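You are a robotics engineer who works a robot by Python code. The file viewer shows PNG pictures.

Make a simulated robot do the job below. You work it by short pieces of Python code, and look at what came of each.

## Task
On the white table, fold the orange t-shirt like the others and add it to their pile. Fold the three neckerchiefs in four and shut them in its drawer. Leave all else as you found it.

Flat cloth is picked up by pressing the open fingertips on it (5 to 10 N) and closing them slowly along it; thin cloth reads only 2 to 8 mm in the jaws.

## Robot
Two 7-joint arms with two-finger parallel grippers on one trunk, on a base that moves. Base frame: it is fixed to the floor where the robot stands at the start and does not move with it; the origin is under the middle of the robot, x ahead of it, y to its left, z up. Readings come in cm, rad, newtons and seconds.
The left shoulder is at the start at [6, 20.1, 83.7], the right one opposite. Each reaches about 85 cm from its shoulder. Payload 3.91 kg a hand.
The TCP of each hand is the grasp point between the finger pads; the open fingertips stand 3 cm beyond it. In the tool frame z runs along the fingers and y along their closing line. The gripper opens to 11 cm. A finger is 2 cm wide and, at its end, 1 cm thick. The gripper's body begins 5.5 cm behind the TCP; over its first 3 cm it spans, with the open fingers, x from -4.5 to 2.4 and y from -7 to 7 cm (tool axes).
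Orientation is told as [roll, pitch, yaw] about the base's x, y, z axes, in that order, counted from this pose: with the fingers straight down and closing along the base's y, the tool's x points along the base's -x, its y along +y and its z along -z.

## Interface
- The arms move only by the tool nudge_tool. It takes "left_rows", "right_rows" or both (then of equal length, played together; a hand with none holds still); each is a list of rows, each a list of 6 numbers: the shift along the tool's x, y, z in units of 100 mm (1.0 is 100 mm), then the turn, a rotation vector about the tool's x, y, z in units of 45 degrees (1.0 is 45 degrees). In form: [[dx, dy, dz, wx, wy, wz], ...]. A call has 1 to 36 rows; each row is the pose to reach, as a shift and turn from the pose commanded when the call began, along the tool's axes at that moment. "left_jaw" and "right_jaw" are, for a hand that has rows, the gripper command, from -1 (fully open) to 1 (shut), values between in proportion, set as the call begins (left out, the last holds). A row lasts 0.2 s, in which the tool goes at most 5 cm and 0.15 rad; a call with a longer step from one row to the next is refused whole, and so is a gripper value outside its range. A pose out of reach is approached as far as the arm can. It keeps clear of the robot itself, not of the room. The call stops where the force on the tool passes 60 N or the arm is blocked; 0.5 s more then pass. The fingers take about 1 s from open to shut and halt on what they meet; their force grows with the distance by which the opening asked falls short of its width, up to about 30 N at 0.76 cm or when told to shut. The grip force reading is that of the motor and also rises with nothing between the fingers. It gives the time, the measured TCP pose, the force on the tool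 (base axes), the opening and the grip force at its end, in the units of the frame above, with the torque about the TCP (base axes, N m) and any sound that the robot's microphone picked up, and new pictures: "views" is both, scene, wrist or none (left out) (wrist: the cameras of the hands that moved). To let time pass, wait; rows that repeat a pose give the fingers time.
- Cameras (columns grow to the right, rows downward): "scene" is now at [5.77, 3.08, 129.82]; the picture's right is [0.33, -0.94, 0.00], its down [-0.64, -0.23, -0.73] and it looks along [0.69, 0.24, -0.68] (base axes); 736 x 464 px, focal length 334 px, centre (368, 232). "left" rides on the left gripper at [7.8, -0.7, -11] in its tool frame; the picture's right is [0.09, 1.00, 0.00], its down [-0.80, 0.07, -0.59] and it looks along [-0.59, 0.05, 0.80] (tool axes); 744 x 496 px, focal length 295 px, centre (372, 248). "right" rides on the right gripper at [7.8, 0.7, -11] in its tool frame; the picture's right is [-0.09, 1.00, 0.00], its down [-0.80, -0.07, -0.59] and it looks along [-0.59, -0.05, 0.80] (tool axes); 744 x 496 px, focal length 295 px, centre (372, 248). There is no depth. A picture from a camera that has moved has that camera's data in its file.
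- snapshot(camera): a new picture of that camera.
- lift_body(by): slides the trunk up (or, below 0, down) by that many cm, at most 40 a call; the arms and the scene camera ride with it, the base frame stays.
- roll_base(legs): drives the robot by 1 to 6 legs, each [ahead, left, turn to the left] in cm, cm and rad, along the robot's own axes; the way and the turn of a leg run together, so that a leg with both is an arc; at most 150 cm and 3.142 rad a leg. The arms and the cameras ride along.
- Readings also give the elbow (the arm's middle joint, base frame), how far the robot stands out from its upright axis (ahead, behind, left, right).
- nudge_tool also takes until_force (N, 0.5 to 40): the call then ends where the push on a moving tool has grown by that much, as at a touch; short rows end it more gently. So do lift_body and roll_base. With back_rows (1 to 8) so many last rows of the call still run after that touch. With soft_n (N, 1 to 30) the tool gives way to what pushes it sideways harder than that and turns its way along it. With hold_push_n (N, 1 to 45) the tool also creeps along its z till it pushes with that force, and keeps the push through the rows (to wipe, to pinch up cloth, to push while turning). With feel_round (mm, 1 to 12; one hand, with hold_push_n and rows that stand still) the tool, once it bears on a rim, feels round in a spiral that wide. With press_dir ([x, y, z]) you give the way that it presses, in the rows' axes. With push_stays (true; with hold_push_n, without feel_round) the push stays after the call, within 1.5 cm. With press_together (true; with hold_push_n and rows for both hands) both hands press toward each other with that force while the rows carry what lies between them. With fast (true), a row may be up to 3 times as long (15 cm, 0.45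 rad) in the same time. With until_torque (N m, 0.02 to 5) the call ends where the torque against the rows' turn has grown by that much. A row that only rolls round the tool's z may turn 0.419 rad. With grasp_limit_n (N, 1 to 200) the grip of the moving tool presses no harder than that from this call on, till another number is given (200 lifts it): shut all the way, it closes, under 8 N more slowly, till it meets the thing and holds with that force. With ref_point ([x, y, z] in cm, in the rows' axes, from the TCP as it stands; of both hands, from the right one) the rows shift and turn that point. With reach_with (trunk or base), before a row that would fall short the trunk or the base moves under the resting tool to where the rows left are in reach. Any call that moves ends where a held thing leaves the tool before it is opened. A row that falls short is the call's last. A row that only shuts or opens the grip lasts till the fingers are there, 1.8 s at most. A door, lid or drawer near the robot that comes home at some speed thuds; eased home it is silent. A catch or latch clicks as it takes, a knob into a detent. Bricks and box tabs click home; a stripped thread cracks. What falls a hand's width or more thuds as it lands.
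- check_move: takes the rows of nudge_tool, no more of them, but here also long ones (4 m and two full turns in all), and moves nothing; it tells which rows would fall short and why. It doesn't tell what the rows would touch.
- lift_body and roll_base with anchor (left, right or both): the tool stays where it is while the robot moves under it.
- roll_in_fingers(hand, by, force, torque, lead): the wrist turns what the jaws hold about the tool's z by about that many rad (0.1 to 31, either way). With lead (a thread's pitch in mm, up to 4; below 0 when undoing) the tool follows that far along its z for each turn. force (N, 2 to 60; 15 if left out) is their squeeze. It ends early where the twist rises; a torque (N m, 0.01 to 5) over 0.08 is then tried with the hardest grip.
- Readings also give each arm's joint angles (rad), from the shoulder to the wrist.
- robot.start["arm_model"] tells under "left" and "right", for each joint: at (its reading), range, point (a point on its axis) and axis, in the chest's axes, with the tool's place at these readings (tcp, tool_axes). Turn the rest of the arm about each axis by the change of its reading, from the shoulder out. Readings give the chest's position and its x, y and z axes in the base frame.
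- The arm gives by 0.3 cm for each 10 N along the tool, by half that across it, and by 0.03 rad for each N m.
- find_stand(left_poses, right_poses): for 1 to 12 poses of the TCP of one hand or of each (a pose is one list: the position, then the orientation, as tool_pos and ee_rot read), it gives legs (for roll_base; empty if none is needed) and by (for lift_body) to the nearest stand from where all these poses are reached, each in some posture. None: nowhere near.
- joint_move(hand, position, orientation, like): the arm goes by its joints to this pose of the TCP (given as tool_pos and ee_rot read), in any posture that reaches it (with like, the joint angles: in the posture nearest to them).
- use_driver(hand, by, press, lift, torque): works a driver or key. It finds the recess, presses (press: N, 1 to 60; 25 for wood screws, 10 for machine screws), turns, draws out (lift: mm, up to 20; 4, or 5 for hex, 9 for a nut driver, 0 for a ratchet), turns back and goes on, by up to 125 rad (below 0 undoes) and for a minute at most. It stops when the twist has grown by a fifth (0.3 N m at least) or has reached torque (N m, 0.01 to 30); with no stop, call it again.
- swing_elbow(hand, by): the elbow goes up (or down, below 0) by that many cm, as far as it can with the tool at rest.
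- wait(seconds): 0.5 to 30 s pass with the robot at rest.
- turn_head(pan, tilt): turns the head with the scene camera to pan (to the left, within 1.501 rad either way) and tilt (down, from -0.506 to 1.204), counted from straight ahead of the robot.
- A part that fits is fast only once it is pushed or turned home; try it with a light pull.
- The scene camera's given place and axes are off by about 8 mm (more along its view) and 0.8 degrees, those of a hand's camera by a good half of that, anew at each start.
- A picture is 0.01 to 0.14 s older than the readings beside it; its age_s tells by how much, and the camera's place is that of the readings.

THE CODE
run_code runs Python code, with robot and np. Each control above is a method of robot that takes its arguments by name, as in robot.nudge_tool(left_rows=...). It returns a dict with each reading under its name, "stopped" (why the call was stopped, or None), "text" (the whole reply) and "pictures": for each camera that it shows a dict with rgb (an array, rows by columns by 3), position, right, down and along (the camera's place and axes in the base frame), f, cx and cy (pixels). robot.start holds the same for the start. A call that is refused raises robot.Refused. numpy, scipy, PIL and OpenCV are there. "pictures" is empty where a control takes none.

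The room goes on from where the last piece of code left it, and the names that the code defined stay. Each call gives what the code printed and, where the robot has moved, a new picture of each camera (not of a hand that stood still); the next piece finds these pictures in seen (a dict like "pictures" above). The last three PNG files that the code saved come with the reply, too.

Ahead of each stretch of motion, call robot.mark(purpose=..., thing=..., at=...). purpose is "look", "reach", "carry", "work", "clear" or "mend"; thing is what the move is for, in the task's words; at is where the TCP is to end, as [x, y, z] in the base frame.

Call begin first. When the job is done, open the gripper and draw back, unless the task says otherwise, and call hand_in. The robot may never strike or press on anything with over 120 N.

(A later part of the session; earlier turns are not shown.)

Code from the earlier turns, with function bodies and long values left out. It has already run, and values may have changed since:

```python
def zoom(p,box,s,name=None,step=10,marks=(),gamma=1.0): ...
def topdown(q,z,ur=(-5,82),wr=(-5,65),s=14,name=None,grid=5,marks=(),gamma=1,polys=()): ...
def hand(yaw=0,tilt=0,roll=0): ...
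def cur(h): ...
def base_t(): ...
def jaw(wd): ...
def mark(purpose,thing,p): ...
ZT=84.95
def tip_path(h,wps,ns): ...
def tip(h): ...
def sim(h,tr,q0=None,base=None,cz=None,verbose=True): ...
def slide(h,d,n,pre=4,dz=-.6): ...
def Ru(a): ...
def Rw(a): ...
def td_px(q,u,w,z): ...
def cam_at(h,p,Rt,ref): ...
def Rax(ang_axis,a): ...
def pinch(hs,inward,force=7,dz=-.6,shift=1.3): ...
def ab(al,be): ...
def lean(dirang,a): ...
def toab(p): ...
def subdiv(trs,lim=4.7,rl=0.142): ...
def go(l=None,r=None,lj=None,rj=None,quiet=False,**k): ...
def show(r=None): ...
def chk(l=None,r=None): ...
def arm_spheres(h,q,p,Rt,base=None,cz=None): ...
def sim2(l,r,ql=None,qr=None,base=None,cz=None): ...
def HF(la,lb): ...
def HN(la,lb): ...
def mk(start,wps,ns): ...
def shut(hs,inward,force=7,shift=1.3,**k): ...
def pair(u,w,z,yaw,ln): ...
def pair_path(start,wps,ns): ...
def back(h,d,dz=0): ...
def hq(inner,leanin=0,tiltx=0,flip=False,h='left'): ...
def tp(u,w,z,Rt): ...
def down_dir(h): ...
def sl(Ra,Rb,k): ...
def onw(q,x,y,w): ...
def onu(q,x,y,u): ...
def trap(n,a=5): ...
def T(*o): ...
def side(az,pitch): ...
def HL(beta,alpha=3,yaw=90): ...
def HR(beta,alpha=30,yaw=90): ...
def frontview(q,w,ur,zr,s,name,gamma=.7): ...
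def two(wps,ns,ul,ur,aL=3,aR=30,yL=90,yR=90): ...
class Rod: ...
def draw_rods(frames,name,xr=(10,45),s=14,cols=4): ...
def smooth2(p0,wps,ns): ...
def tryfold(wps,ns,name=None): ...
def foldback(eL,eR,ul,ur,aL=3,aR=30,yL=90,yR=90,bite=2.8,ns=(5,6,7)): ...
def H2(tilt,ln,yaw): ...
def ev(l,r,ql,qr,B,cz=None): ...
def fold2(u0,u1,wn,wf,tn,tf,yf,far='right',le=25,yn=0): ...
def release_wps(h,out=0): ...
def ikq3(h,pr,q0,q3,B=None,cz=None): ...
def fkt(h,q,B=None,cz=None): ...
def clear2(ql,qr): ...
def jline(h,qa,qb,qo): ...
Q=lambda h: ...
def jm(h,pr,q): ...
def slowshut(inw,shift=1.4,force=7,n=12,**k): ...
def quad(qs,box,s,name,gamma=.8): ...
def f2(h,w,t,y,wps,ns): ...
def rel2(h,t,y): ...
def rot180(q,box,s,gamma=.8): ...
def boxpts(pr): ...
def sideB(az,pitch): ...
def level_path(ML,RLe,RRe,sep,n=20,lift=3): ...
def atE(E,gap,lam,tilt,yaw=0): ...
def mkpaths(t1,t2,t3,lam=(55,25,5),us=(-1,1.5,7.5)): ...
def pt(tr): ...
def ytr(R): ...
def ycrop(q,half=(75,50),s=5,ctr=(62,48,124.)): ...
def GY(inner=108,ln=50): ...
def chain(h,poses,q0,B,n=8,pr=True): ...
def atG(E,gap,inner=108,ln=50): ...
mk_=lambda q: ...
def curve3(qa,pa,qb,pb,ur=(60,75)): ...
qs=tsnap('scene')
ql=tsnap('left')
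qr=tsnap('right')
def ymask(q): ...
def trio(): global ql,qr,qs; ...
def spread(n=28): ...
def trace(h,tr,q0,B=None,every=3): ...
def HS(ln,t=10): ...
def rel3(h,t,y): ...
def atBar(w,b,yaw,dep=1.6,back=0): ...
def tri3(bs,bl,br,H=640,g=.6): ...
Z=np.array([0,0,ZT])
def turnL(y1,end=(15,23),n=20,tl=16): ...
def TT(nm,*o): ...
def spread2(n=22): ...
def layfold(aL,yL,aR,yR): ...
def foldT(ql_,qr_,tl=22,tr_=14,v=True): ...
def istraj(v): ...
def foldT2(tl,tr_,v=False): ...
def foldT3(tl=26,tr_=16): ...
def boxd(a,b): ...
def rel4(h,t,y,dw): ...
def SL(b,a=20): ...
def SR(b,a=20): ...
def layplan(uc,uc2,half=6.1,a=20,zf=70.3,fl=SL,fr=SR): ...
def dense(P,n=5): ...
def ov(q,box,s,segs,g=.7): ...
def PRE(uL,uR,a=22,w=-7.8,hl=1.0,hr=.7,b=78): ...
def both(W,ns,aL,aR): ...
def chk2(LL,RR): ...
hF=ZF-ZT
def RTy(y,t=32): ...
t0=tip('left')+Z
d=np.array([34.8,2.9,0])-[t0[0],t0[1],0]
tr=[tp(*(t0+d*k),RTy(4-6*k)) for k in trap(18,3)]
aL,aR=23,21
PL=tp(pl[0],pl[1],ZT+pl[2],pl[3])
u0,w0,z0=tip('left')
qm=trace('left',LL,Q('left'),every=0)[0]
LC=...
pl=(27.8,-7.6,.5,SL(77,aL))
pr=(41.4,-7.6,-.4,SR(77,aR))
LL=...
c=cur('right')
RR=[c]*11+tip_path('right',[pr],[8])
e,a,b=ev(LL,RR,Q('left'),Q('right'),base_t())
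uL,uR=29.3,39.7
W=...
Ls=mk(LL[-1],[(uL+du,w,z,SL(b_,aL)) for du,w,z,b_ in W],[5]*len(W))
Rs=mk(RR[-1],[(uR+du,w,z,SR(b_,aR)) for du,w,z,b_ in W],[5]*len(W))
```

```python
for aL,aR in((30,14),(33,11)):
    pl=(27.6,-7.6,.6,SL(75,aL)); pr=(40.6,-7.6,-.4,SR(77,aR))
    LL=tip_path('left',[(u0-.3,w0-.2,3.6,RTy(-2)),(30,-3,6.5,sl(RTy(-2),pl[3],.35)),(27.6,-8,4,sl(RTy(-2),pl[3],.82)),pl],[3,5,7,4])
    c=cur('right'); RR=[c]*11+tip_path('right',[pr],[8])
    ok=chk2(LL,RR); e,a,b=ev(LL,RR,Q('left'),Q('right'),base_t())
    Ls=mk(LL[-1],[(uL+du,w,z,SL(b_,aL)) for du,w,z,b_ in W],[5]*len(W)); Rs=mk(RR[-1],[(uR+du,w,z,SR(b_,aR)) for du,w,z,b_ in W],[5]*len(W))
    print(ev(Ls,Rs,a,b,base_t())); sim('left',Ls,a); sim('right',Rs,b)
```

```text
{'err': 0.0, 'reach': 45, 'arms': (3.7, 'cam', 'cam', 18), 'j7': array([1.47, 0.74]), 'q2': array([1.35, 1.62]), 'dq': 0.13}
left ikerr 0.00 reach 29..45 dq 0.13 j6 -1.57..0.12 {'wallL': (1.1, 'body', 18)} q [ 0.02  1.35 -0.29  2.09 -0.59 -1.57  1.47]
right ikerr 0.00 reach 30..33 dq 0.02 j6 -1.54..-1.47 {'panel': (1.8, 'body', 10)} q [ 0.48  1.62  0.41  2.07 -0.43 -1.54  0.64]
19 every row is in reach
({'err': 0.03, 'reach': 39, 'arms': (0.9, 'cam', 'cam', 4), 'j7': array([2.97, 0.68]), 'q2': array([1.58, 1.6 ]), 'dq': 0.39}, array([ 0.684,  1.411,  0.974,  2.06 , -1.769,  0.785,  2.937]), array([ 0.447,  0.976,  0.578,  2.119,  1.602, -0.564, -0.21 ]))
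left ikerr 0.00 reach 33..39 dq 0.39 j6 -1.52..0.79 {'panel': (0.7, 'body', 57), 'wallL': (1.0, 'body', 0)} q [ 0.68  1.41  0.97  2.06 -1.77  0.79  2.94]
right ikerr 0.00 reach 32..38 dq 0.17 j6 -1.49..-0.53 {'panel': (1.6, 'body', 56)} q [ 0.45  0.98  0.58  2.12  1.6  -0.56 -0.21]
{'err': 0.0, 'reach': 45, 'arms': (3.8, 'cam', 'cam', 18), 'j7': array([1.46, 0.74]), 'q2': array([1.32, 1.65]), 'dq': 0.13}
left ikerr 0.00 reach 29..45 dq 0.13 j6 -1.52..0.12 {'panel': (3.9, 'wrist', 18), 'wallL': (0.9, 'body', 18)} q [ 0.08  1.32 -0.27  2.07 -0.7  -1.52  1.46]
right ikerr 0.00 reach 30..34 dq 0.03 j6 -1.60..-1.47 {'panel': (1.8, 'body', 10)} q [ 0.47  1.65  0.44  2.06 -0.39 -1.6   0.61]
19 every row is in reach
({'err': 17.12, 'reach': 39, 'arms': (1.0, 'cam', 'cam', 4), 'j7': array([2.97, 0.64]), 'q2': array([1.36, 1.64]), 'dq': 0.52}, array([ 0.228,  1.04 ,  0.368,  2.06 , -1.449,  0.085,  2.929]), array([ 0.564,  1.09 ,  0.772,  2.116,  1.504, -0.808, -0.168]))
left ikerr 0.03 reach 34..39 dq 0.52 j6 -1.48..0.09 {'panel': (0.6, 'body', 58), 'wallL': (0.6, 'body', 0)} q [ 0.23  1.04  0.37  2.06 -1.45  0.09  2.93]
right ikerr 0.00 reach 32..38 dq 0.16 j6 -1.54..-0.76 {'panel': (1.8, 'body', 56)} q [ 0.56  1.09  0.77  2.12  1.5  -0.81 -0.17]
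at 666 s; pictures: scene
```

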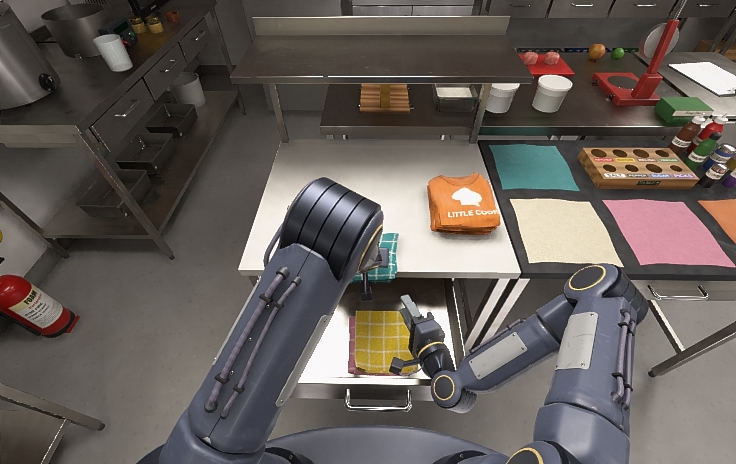

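```python
aL,aR=30,14
pl=(27.8,-7.6,.6,SL(75,aL)); pr=(40.6,-7.6,-.4,SR(77,aR))
for V in ([(34,2.6,4,32,6,3),(30,0,7,30,30,35),(27.5,-6,6,45,36,70)],[(34,2.6,4,32,6,3),(30,0,7,26,34,30),(27.5,-5,7,35,42,65)],[(34,2.6,4,32,4,3),(29,0,7,28,24,40),(27.5,-5,7,36,36,75)]):
    LL=tip_path('left',[(u,w,z,HL(b,a,y)) for u,w,z,b,a,y in V]+[pl],[3,5,5,6])
    c=cur('right'); RR=[c]*11+tip_path('right',[pr],[8])
    e,a,b=ev(LL,RR,Q('left'),Q('right'),base_t()); print(e,a.round(2),len(subdiv({'left':LL,'right':RR})['left'])); sim('left',LL)
    Ls=mk(LL[-1],[(uL+du,w,z,SL(b_,aL)) for du,w,z,b_ in W],[5]*len(W)); Rs=mk(RR[-1],[(uR+du,w,z,SR(b_,aR)) for du,w,z,b_ in W],[5]*len(W))
    print('   ',ev(Ls,Rs,a,b,base_t()))
    print('   lowest finger', min(min((p+R_@[x,y,3])[2]-ZT for x in(-1,1) for y in(-4.8,4.8)) for p,R_ in LL[2:12]).round(1))
```

```text
{'err': 0.0, 'reach': 45, 'arms': (3.5, 'cam', 'cam', 18), 'j7': array([1.18, 0.74]), 'q2': array([1.37, 1.62]), 'dq': 0.21} [ 0.73  1.37  0.36  2.09 -0.82 -1.06  0.88] 19
left ikerr 0.00 reach 31..45 dq 0.21 j6 -1.06..0.10 {'wallL': (1.2, 'body', 18)} q [ 0.73  1.37  0.36  2.09 -0.82 -1.06  0.88]
    ({'err': 0.0, 'reach': 39, 'arms': (0.9, 'cam', 'cam', 4), 'j7': array([1.4 , 0.68]), 'q2': array([1.43, 1.6 ]), 'dq': 0.17}, array([0.043, 0.996, 0.201, 2.06 , 0.217, 0.011, 1.375]), array([ 0.447,  0.976,  0.578,  2.119,  1.602, -0.564, -0.21 ]))
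   lowest finger 2.5
{'err': 0.0, 'reach': 45, 'arms': (3.5, 'cam', 'cam', 18), 'j7': array([1.18, 0.74]), 'q2': array([1.49, 1.62]), 'dq': 0.24} [ 0.96  1.49  0.57  2.09 -0.83 -0.86  0.65] 19
left ikerr 0.00 reach 31..45 dq 0.24 j6 -0.86..0.26 {'wallL': (1.2, 'body', 18)} q [ 0.96  1.49  0.57  2.09 -0.83 -0.86  0.65]
    ({'err': 0.0, 'reach': 39, 'arms': (0.9, 'cam', 'cam', 4), 'j7': array([1.12, 0.68]), 'q2': array([1.55, 1.6 ]), 'dq': 0.17}, array([0.038, 0.995, 0.196, 2.06 , 0.567, 0.013, 1.027]), array([ 0.447,  0.976,  0.578,  2.119,  1.602, -0.564, -0.21 ]))
   lowest finger 2.9
{'err': 0.0, 'reach': 45, 'arms': (3.5, 'cam', 'cam', 18), 'j7': array([1.18, 0.74]), 'q2': array([1.39, 1.62]), 'dq': 0.18} [ 0.76  1.39  0.39  2.09 -0.83 -1.03  0.85] 24
left ikerr 0.00 reach 31..45 dq 0.18 j6 -1.03..0.11 {'wallL': (1.2, 'body', 18)} q [ 0.76  1.39  0.39  2.09 -0.83 -1.03  0.85]
    ({'err': 0.0, 'reach': 39, 'arms': (0.9, 'cam', 'cam', 4), 'j7': array([1.36, 0.68]), 'q2': array([1.44, 1.6 ]), 'dq': 0.17}, array([0.042, 0.996, 0.201, 2.06 , 0.265, 0.011, 1.327]), array([ 0.447,  0.976,  0.578,  2.119,  1.602, -0.564, -0.21 ]))
   lowest finger 3.1
at 666 s; pictures: none, as the robot has not moved
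```

```python
V=[(34.3,2.7,4,32,5,2),(30,0,7,27,33,30),(27.5,-5.5,7,37,40,66)]
pl=(27.8,-7.8,1.0,SL(74,aL))
LL=tip_path('left',[(u,w,z,HL(b,a,y)) for u,w,z,b,a,y in V]+[pl],[3,5,5,6])
c=cur('right'); RR=[c]*11+tip_path('right',[pr],[8])
if chk2(LL,RR):
    mark('reach','teal neckerchief',LL[-1][0])
    go(LL,RR,rj=jaw(5.6))
    trio(); tri3((320,225,420,325),(270,20,480,300),(270,20,480,300),H=620,g=.6).save('z.png')
```

```text
{'err': 0.0, 'reach': 45, 'arms': (3.7, 'cam', 'cam', 18), 'j7': array([1.18, 0.74]), 'q2': array([1.44, 1.62]), 'dq': 0.24}
left ikerr 0.00 reach 31..45 dq 0.24 j6 -0.90..0.22 {'wallL': (1.7, 'body', 18)} q [ 0.9   1.44  0.53  2.11 -0.8  -0.9   0.7 ]
right ikerr 0.00 reach 30..33 dq 0.02 j6 -1.54..-1.47 {'panel': (1.8, 'body', 10)} q [ 0.48  1.62  0.41  2.07 -0.43 -1.54  0.64]
24 every row is in reach
left tip [27.67 -7.87  0.83] ytr [ 61.  -8. -76.] F [-0.3 -1.2 -0.5] jaw 7.47 0.1 elb [-10. -31. 108.] q [ 0.93  1.44  0.54  2.12 -0.8  -0.88  0.68]
right tip [40.53 -7.56 -0.46] ytr [-77.  -3.  77.] F [-0.6  0.6  1. ] jaw 5.62 0.0 elb [ 71. -21. 107.] q [ 0.48  1.62  0.41  2.07 -0.43 -1.55  0.64]
t 671.6 base [ 36.664 -56.557   1.574] chest z 113.59
at 672 s; pictures: scene, right, left, z.png
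```

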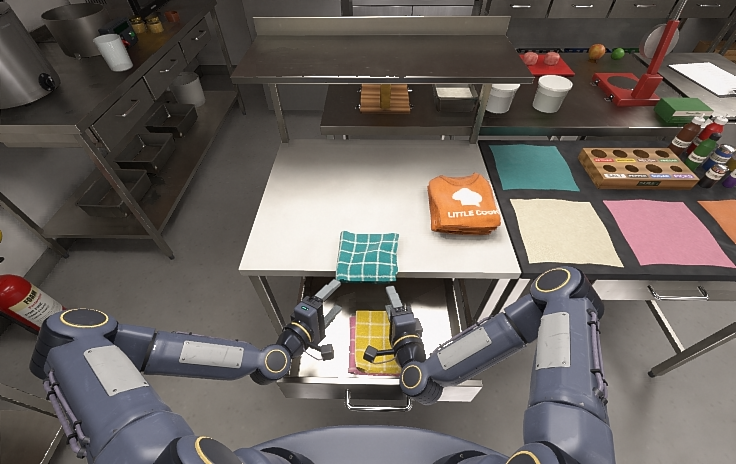

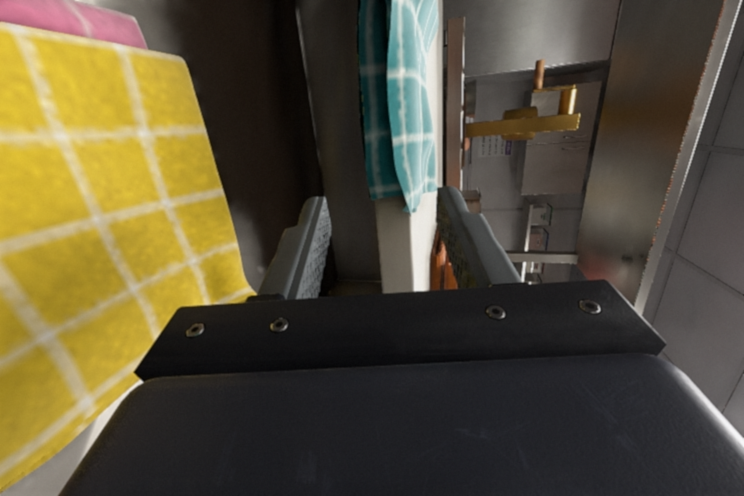

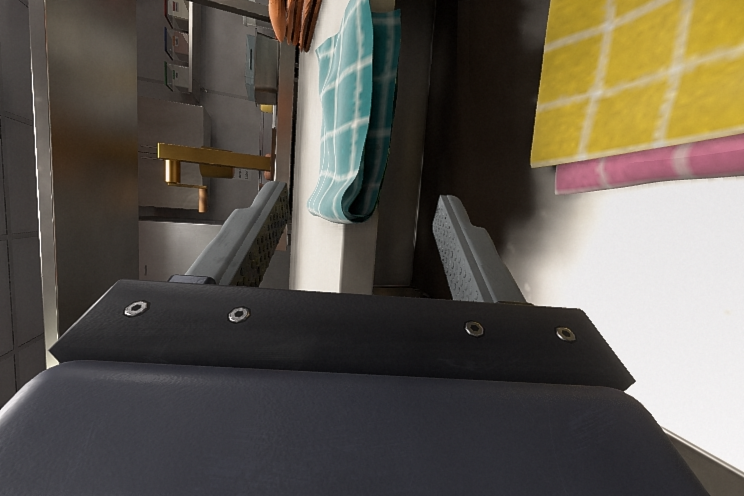

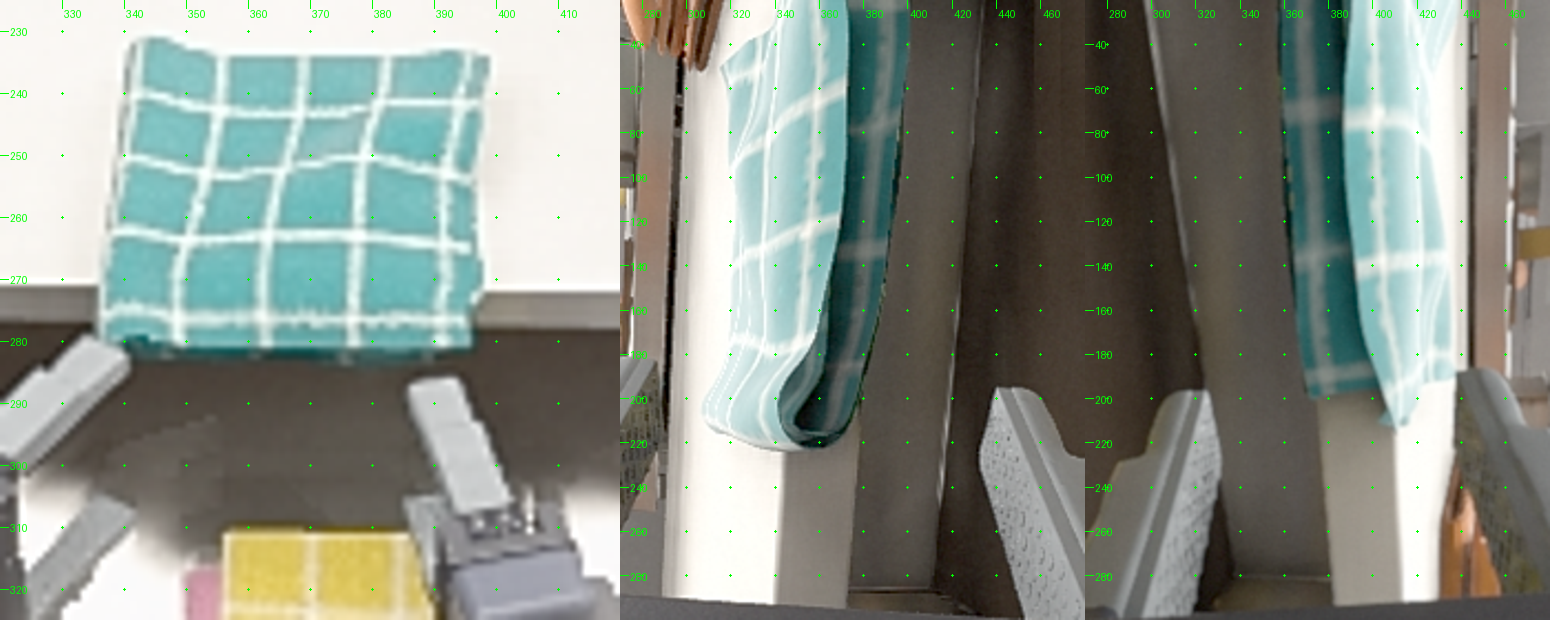

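```python
print('bottom R',T((ql,401,10),(qr,371.5,200))-Z)
print('bottom mid',T((ql,397,67),(qr,364,137))-Z, 'top mid',T((ql,372,56),(qr,392,138))-Z)
print('top R',T((qs,396,281),(qr,411,212))-Z)
print('left', [(onw(ql,*px,-3.1)-Z).round(1) for px in((341,208),(356,223),(378,200),(386,160),(360,165))])
topdown(qs,ZT+.3,(22,48),(-8,18),30,'t.png',grid=2)
```

```text
[41.49 -2.03 82.42] [[-0.2, -0.1], [-0.2, -0.1]]
bottom R [41.487 -2.035 -2.53 ]
[37.14 -3.28 82.76] [[1.3, 0.4], [1.4, 0.2]]
[37.33 -3.42 84.58] [[1.3, 0.5], [1.4, 0.2]]
bottom mid [37.14  -3.279 -2.185] top mid [37.334 -3.417 -0.371]
[42.21 -3.46 85.45] [[-0.7, -0.2], [-0.3, 2.6]]
top R [42.212 -3.458  0.505]
left [array([27.7, -3.1,  1. ]), array([26.7, -3.1, -0.1]), array([28.4, -3.1, -1.5]), array([31.2, -3.1, -1.9]), array([30.6, -3.1, -0.1])]
at 672 s; pictures: t.png
```

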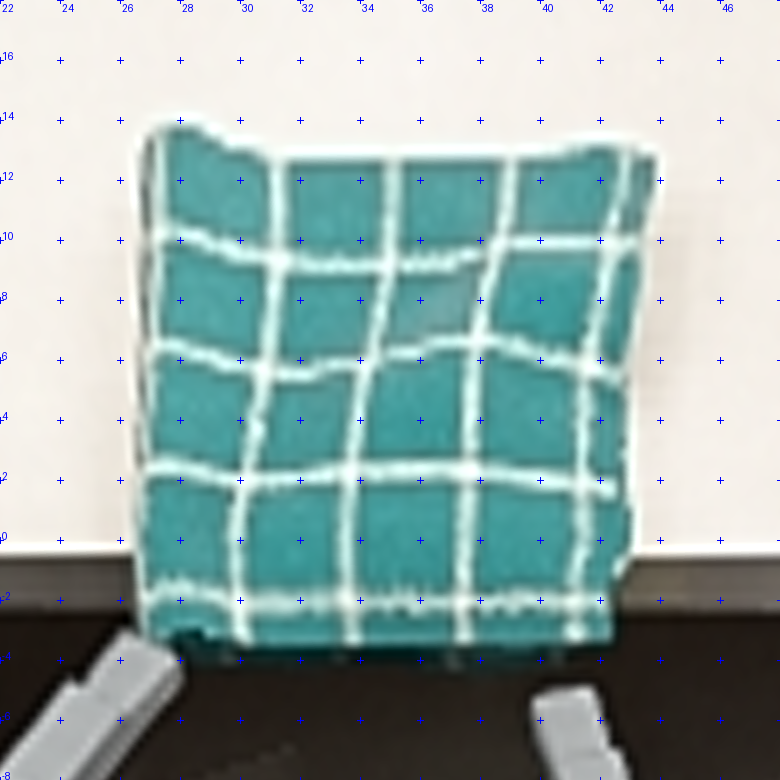

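```python
LL=tip_path('left',[(28.2,-5.4,.3,SL(76,aL)),(29.3,-1.2,.15,SL(78,aL))],[2,4]); RR=tip_path('right',[(40.2,-5.4,-.6,SR(77,aR)),(39.6,-.95,-.65,SR(77,aR))],[2,4])
if chk2(LL,RR):
    mark('reach','teal neckerchief',RR[-1][0])
    r=go(LL,RR,lj=jaw(5.8),quiet=True)
    trio(); quad([ql,qr],(280,100,470,290),3.8,'a.png',gamma=.55)
```

```text
{'err': 0.0, 'reach': 38, 'arms': (0.9, 'cam', 'cam', 5), 'j7': array([0.75, 0.68]), 'q2': array([1.52, 1.62]), 'dq': 0.04}
left ikerr 0.00 reach 34..38 dq 0.06 j6 -0.86..-0.81 {'panel': (3.6, 'wrist', 2), 'wallL': (1.0, 'body', 1)} q [ 0.83  1.52  0.61  1.88 -0.84 -0.81  0.75]
right ikerr 0.00 reach 34..38 dq 0.04 j6 -1.51..-1.34 {'panel': (2.8, 'wrist', 2)} q [ 0.43  1.59  0.48  1.88 -0.36 -1.34  0.68]
6 every row is in reach
at 673 s; pictures: scene, right, left, a.png
```

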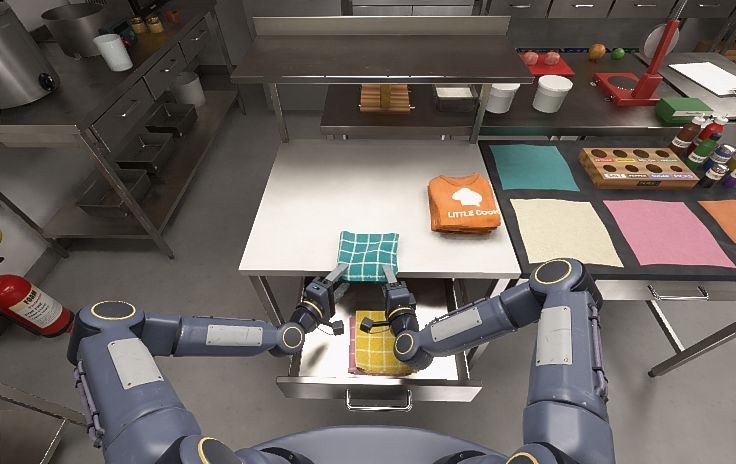

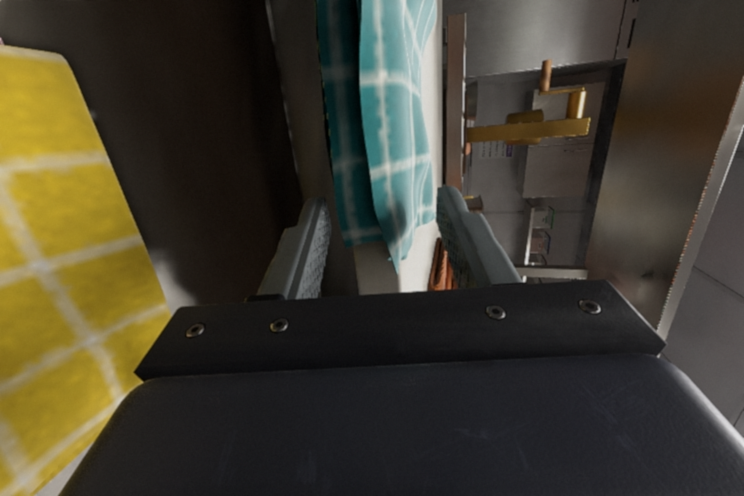

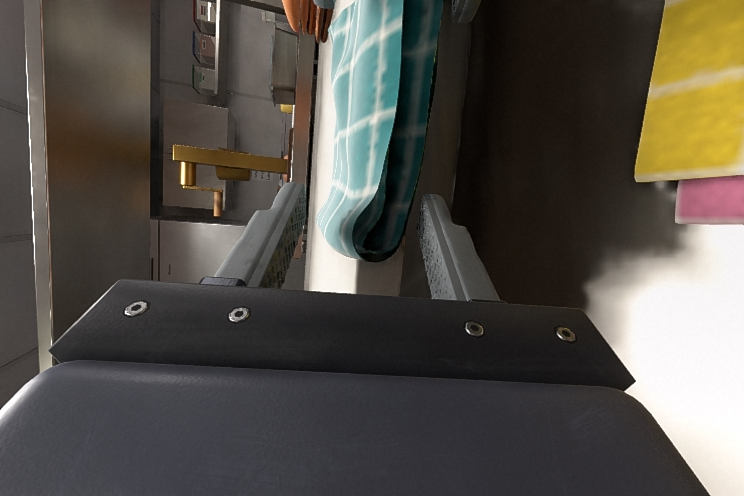

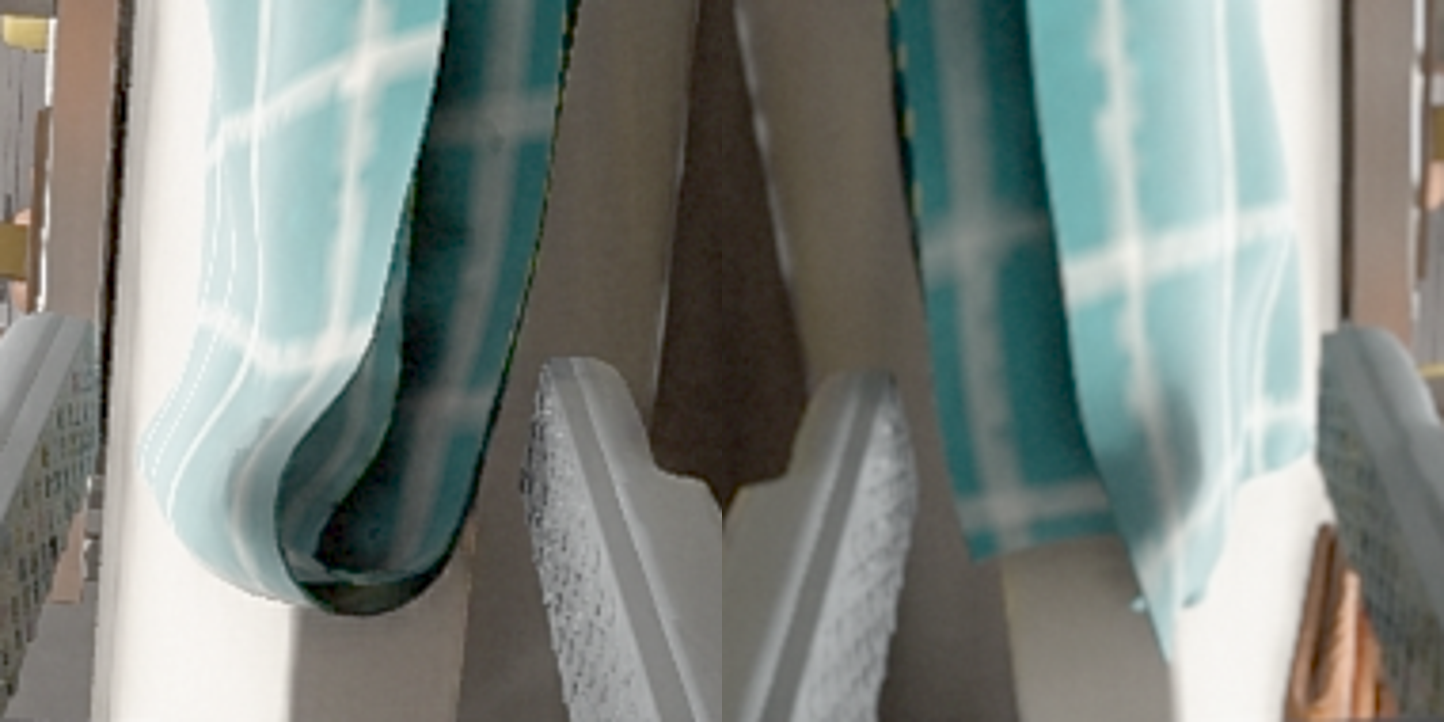

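```python
LL=tip_path('left',[(29.2,-1.55,.7,SL(79,aL))],[1]); RR=tip_path('right',[(39.7,-2.0,.55,SR(79,aR))],[1])
go(LL,RR,lj=jaw(2.2),rj=jaw(2.0))
trio(); quad([ql,qr],(280,100,470,290),3.8,'a.png',gamma=.55)
```

```text
left tip [29.19 -1.56  0.71] ytr [ 60.  -5. -80.] F [-0.3 -1.4 -0.4] jaw 2.77 0.1 elb [ -8. -28. 107.] q [ 0.84  1.51  0.61  1.91 -0.84 -0.83  0.73]
right tip [39.69 -2.07  0.49] ytr [-76.  -3.  79.] F [-0.6  0.8  0.3] jaw 3.22 0.0 elb [ 70. -20. 108.] q [ 0.44  1.58  0.47  1.94 -0.4  -1.4   0.67]
t 674.7 base [ 36.664 -56.557   1.574] chest z 113.59
at 675 s; pictures: scene, right, left, a.png
```

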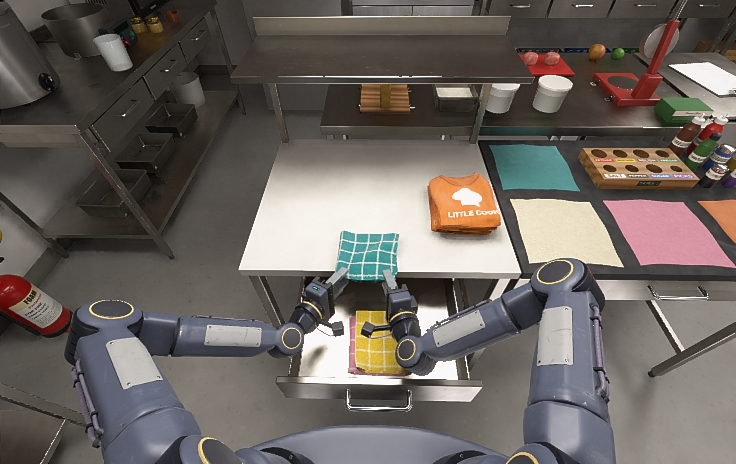

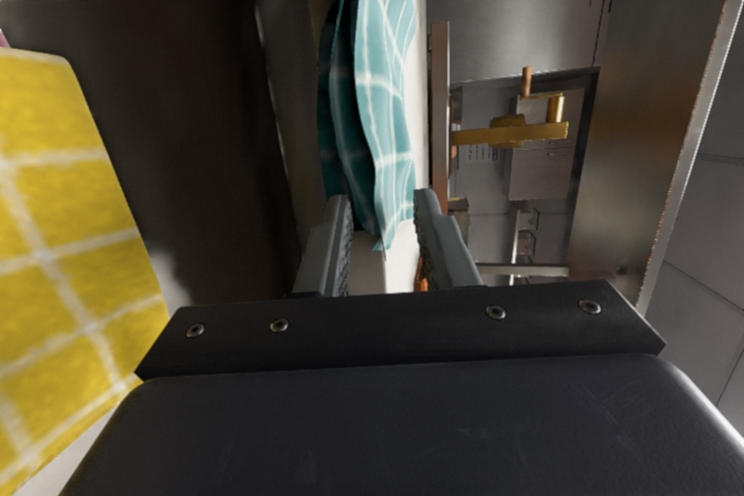

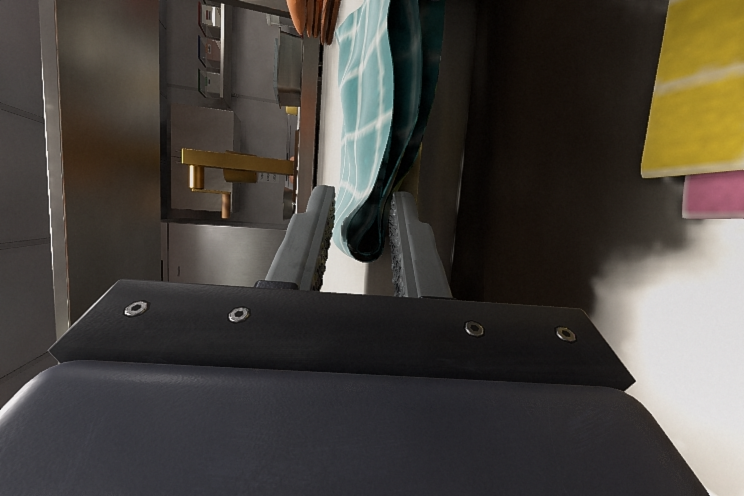

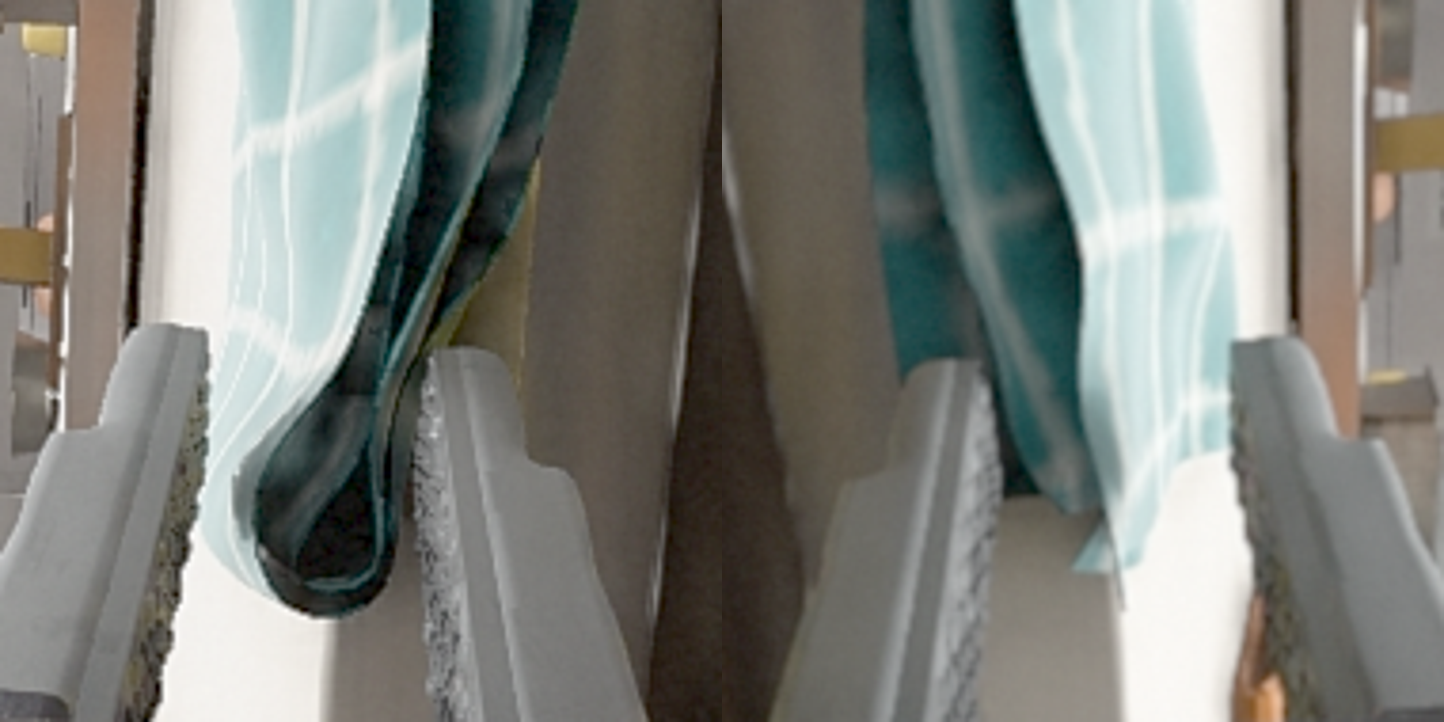

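```python
trio(); quad([ql,qr],(280,100,470,290),3.8,'a.png',gamma=.5); zoom(ql,(340,0,500,120),6,'l.png',step=20,gamma=.5)
```

```text
at 675 s; pictures: a.png, l.png
```

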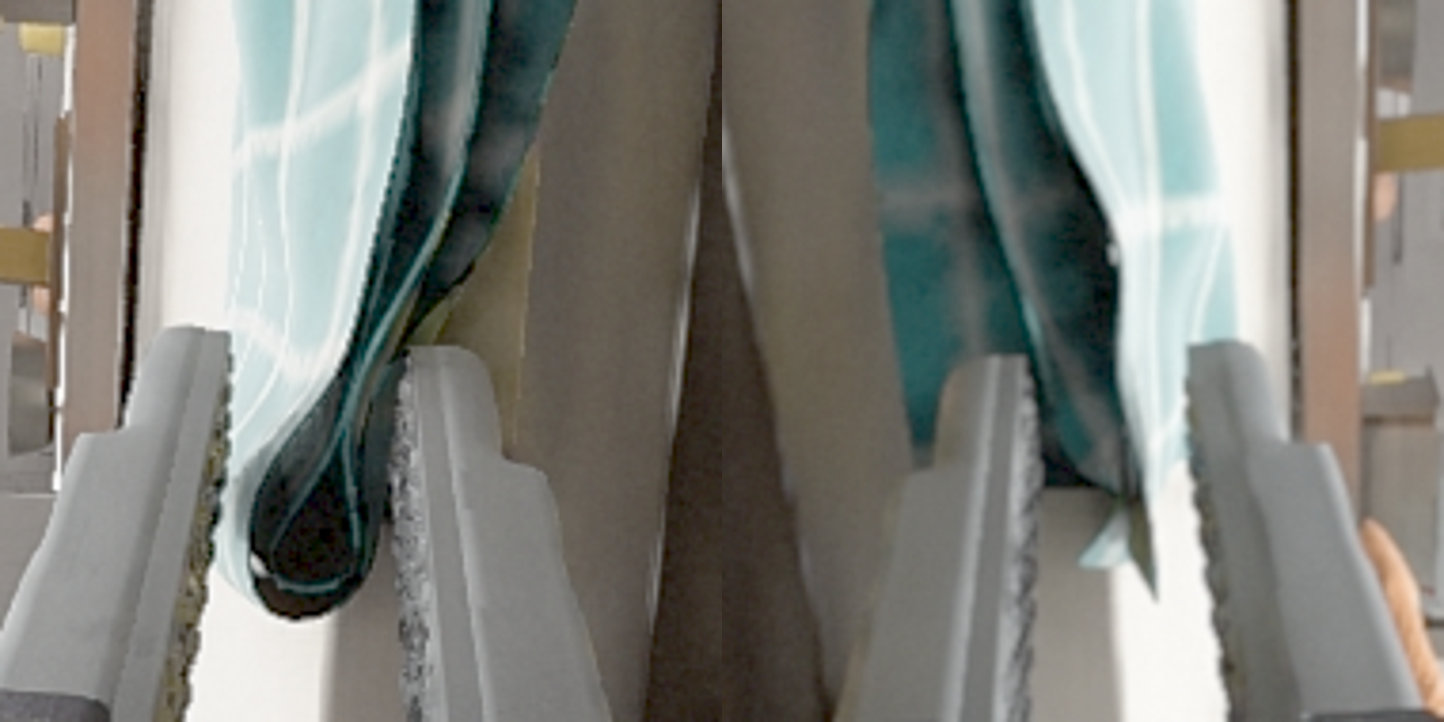

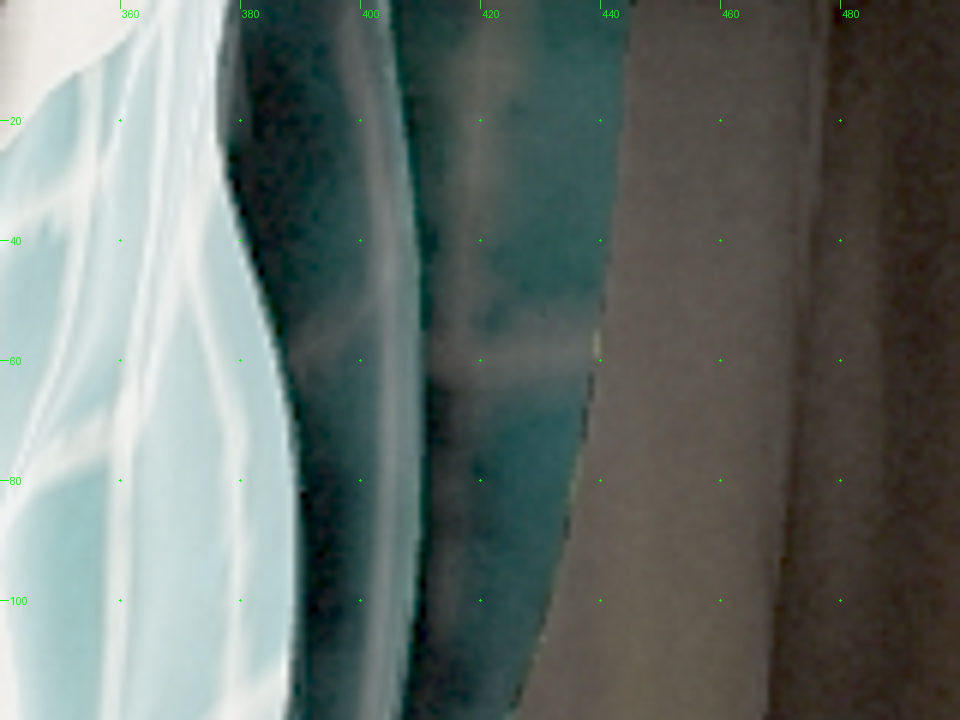

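```python
R_=SR(78,aR)
RR=tip_path('right',[(39.75,-2.2,-.5,R_),(39.75,-2.2,-1.25,R_),(39.7,-1.9,-1.3,R_),(39.5,-.9,-1.25,R_),(39.5,-.9,-.25,R_),(39.6,-1.25,.7,R_),(39.65,-1.65,1.6,R_)],[2,2,1,2,2,2,2])
sim2([cur('left')]*len(RR),RR)
mark('mend','teal neckerchief (bottom layer missed)',RR[-1][0])
go(None,RR,rj=jaw(4.6))
trio(); quad([ql,qr],(280,100,470,290),3.8,'a.png',gamma=.5); zoom(ql,(340,0,500,120),4,'l.png',step=20,gamma=.5)
```

```text
left ikerr 0.00 reach 38..38 dq 0.01 j6 -0.82..-0.82 {'wallL': (1.6, 'body', 0)} q [ 0.84  1.51  0.61  1.9  -0.84 -0.82  0.74]
right ikerr 0.00 reach 37..39 dq 0.02 j6 -1.40..-1.36 {'panel': (2.0, 'wrist', 3)} q [ 0.43  1.55  0.5   1.95 -0.35 -1.38  0.65]
arms (1.0, 'cam', 'cam', 10) j7 [0.74 0.65] [0.74 0.69]
left tip [29.19 -1.55  0.71] ytr [ 60.  -5. -80.] F [ 0.3 -0.9 -0.3] jaw 2.18 0.0 elb [ -8. -28. 107.] q [ 0.84  1.51  0.61  1.91 -0.84 -0.83  0.73]
right tip [39.61 -1.58  1.66] ytr [-76.  -3.  79.] F [-1.1  0.5  0.5] jaw 4.62 0.0 elb [ 70. -20. 110.] q [ 0.44  1.55  0.5   1.95 -0.35 -1.4   0.65]
t 678.1 base [ 36.664 -56.557   1.574] chest z 113.58
at 678 s; pictures: scene, right, left, a.png, l.png
```

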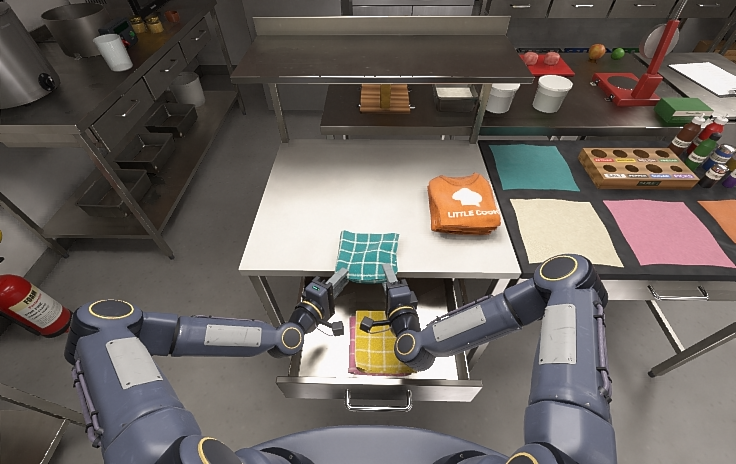

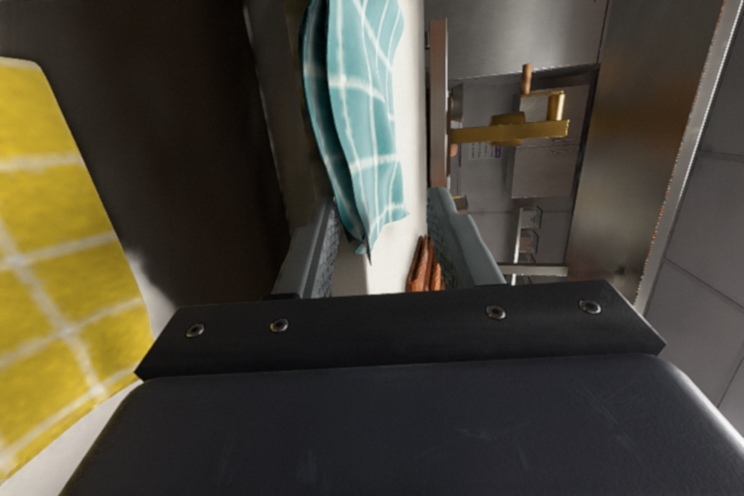

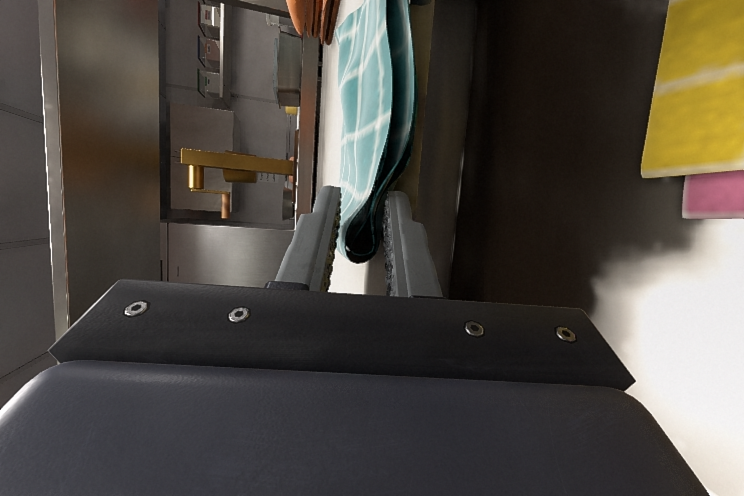

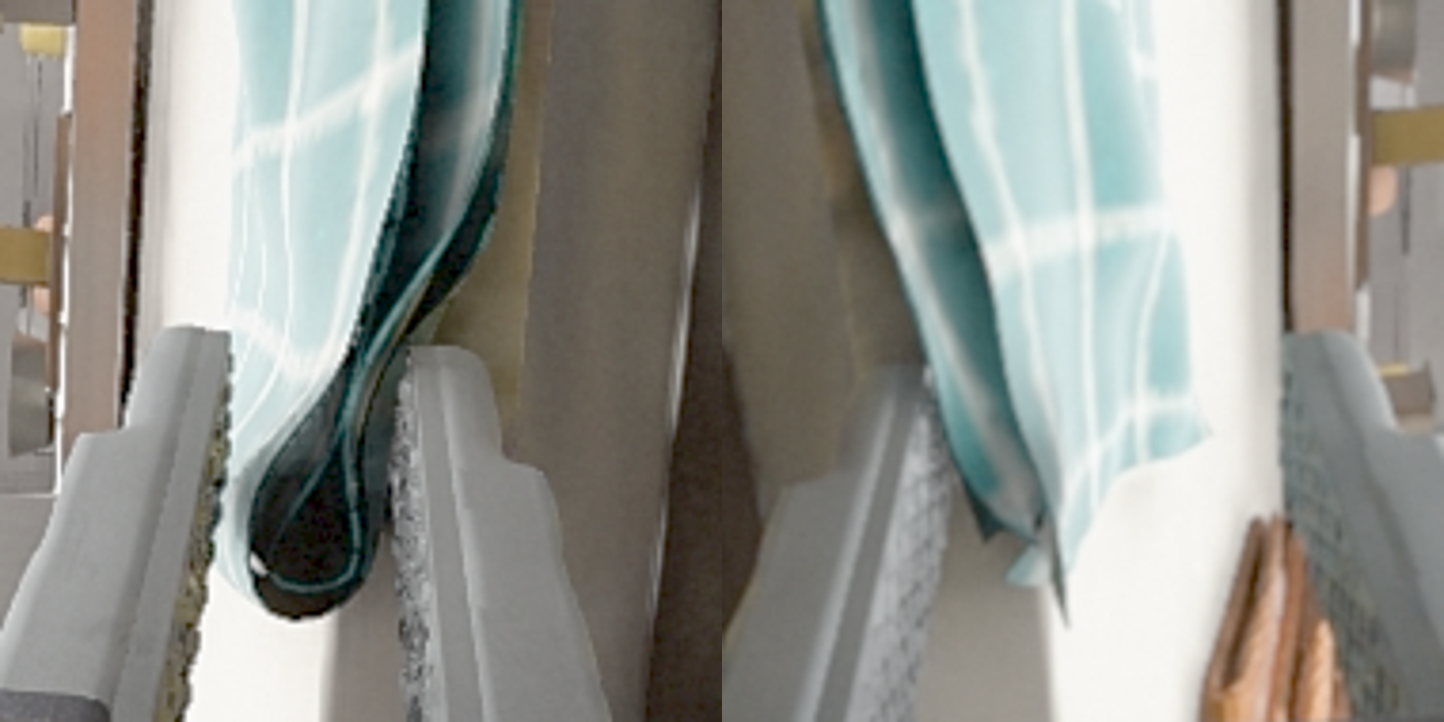

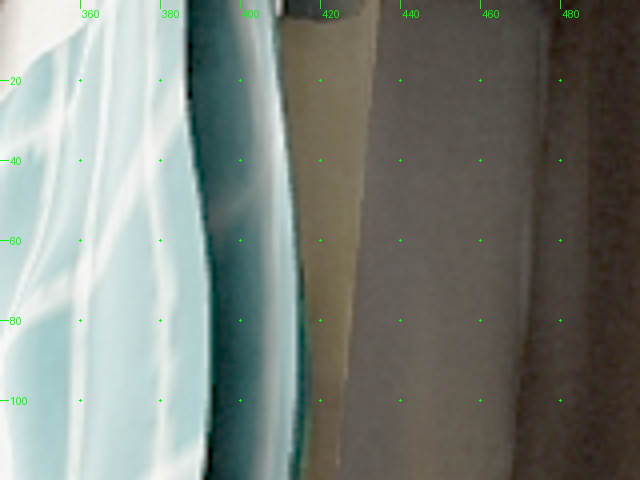

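```python
LL=tip_path('left',[(29.4,-.88,.65,SL(80,aL))],[1]); LL+=LL*6
RR=tip_path('right',[(39.45,-.72,1.65,SR(79,aR)),(39.45,-.68,1.5,SR(80,aR)),(39.45,-.55,.65,SR(81,aR))],[1,1,3]); RR+=[RR[-1]]*2
mark('reach','teal neckerchief',RR[-1][0])
go(LL,RR,lj=1,rj=1,grasp_limit_n=20)
trio(); tri3((320,225,420,325),(270,90,480,290),(270,90,480,290),H=560,g=.55).save('z.png')
```

```text
left tip [29.38 -0.88  0.64] ytr [ 60.  -5. -81.] F [ 0.3 -1.1  0.5] jaw 0.33 18.7 elb [ -7. -28. 106.] q [ 0.84  1.53  0.61  1.88 -0.87 -0.83  0.75]
right tip [39.42 -0.63  0.64] ytr [-76.  -2.  81.] F [-1.   0.7  1. ] jaw 0.3 28.3 elb [ 70. -20. 108.] q [ 0.43  1.59  0.48  1.88 -0.41 -1.4   0.68]
t 680.1 base [ 36.664 -56.557   1.574] chest z 113.58
at 680 s; pictures: scene, right, left, z.png
```

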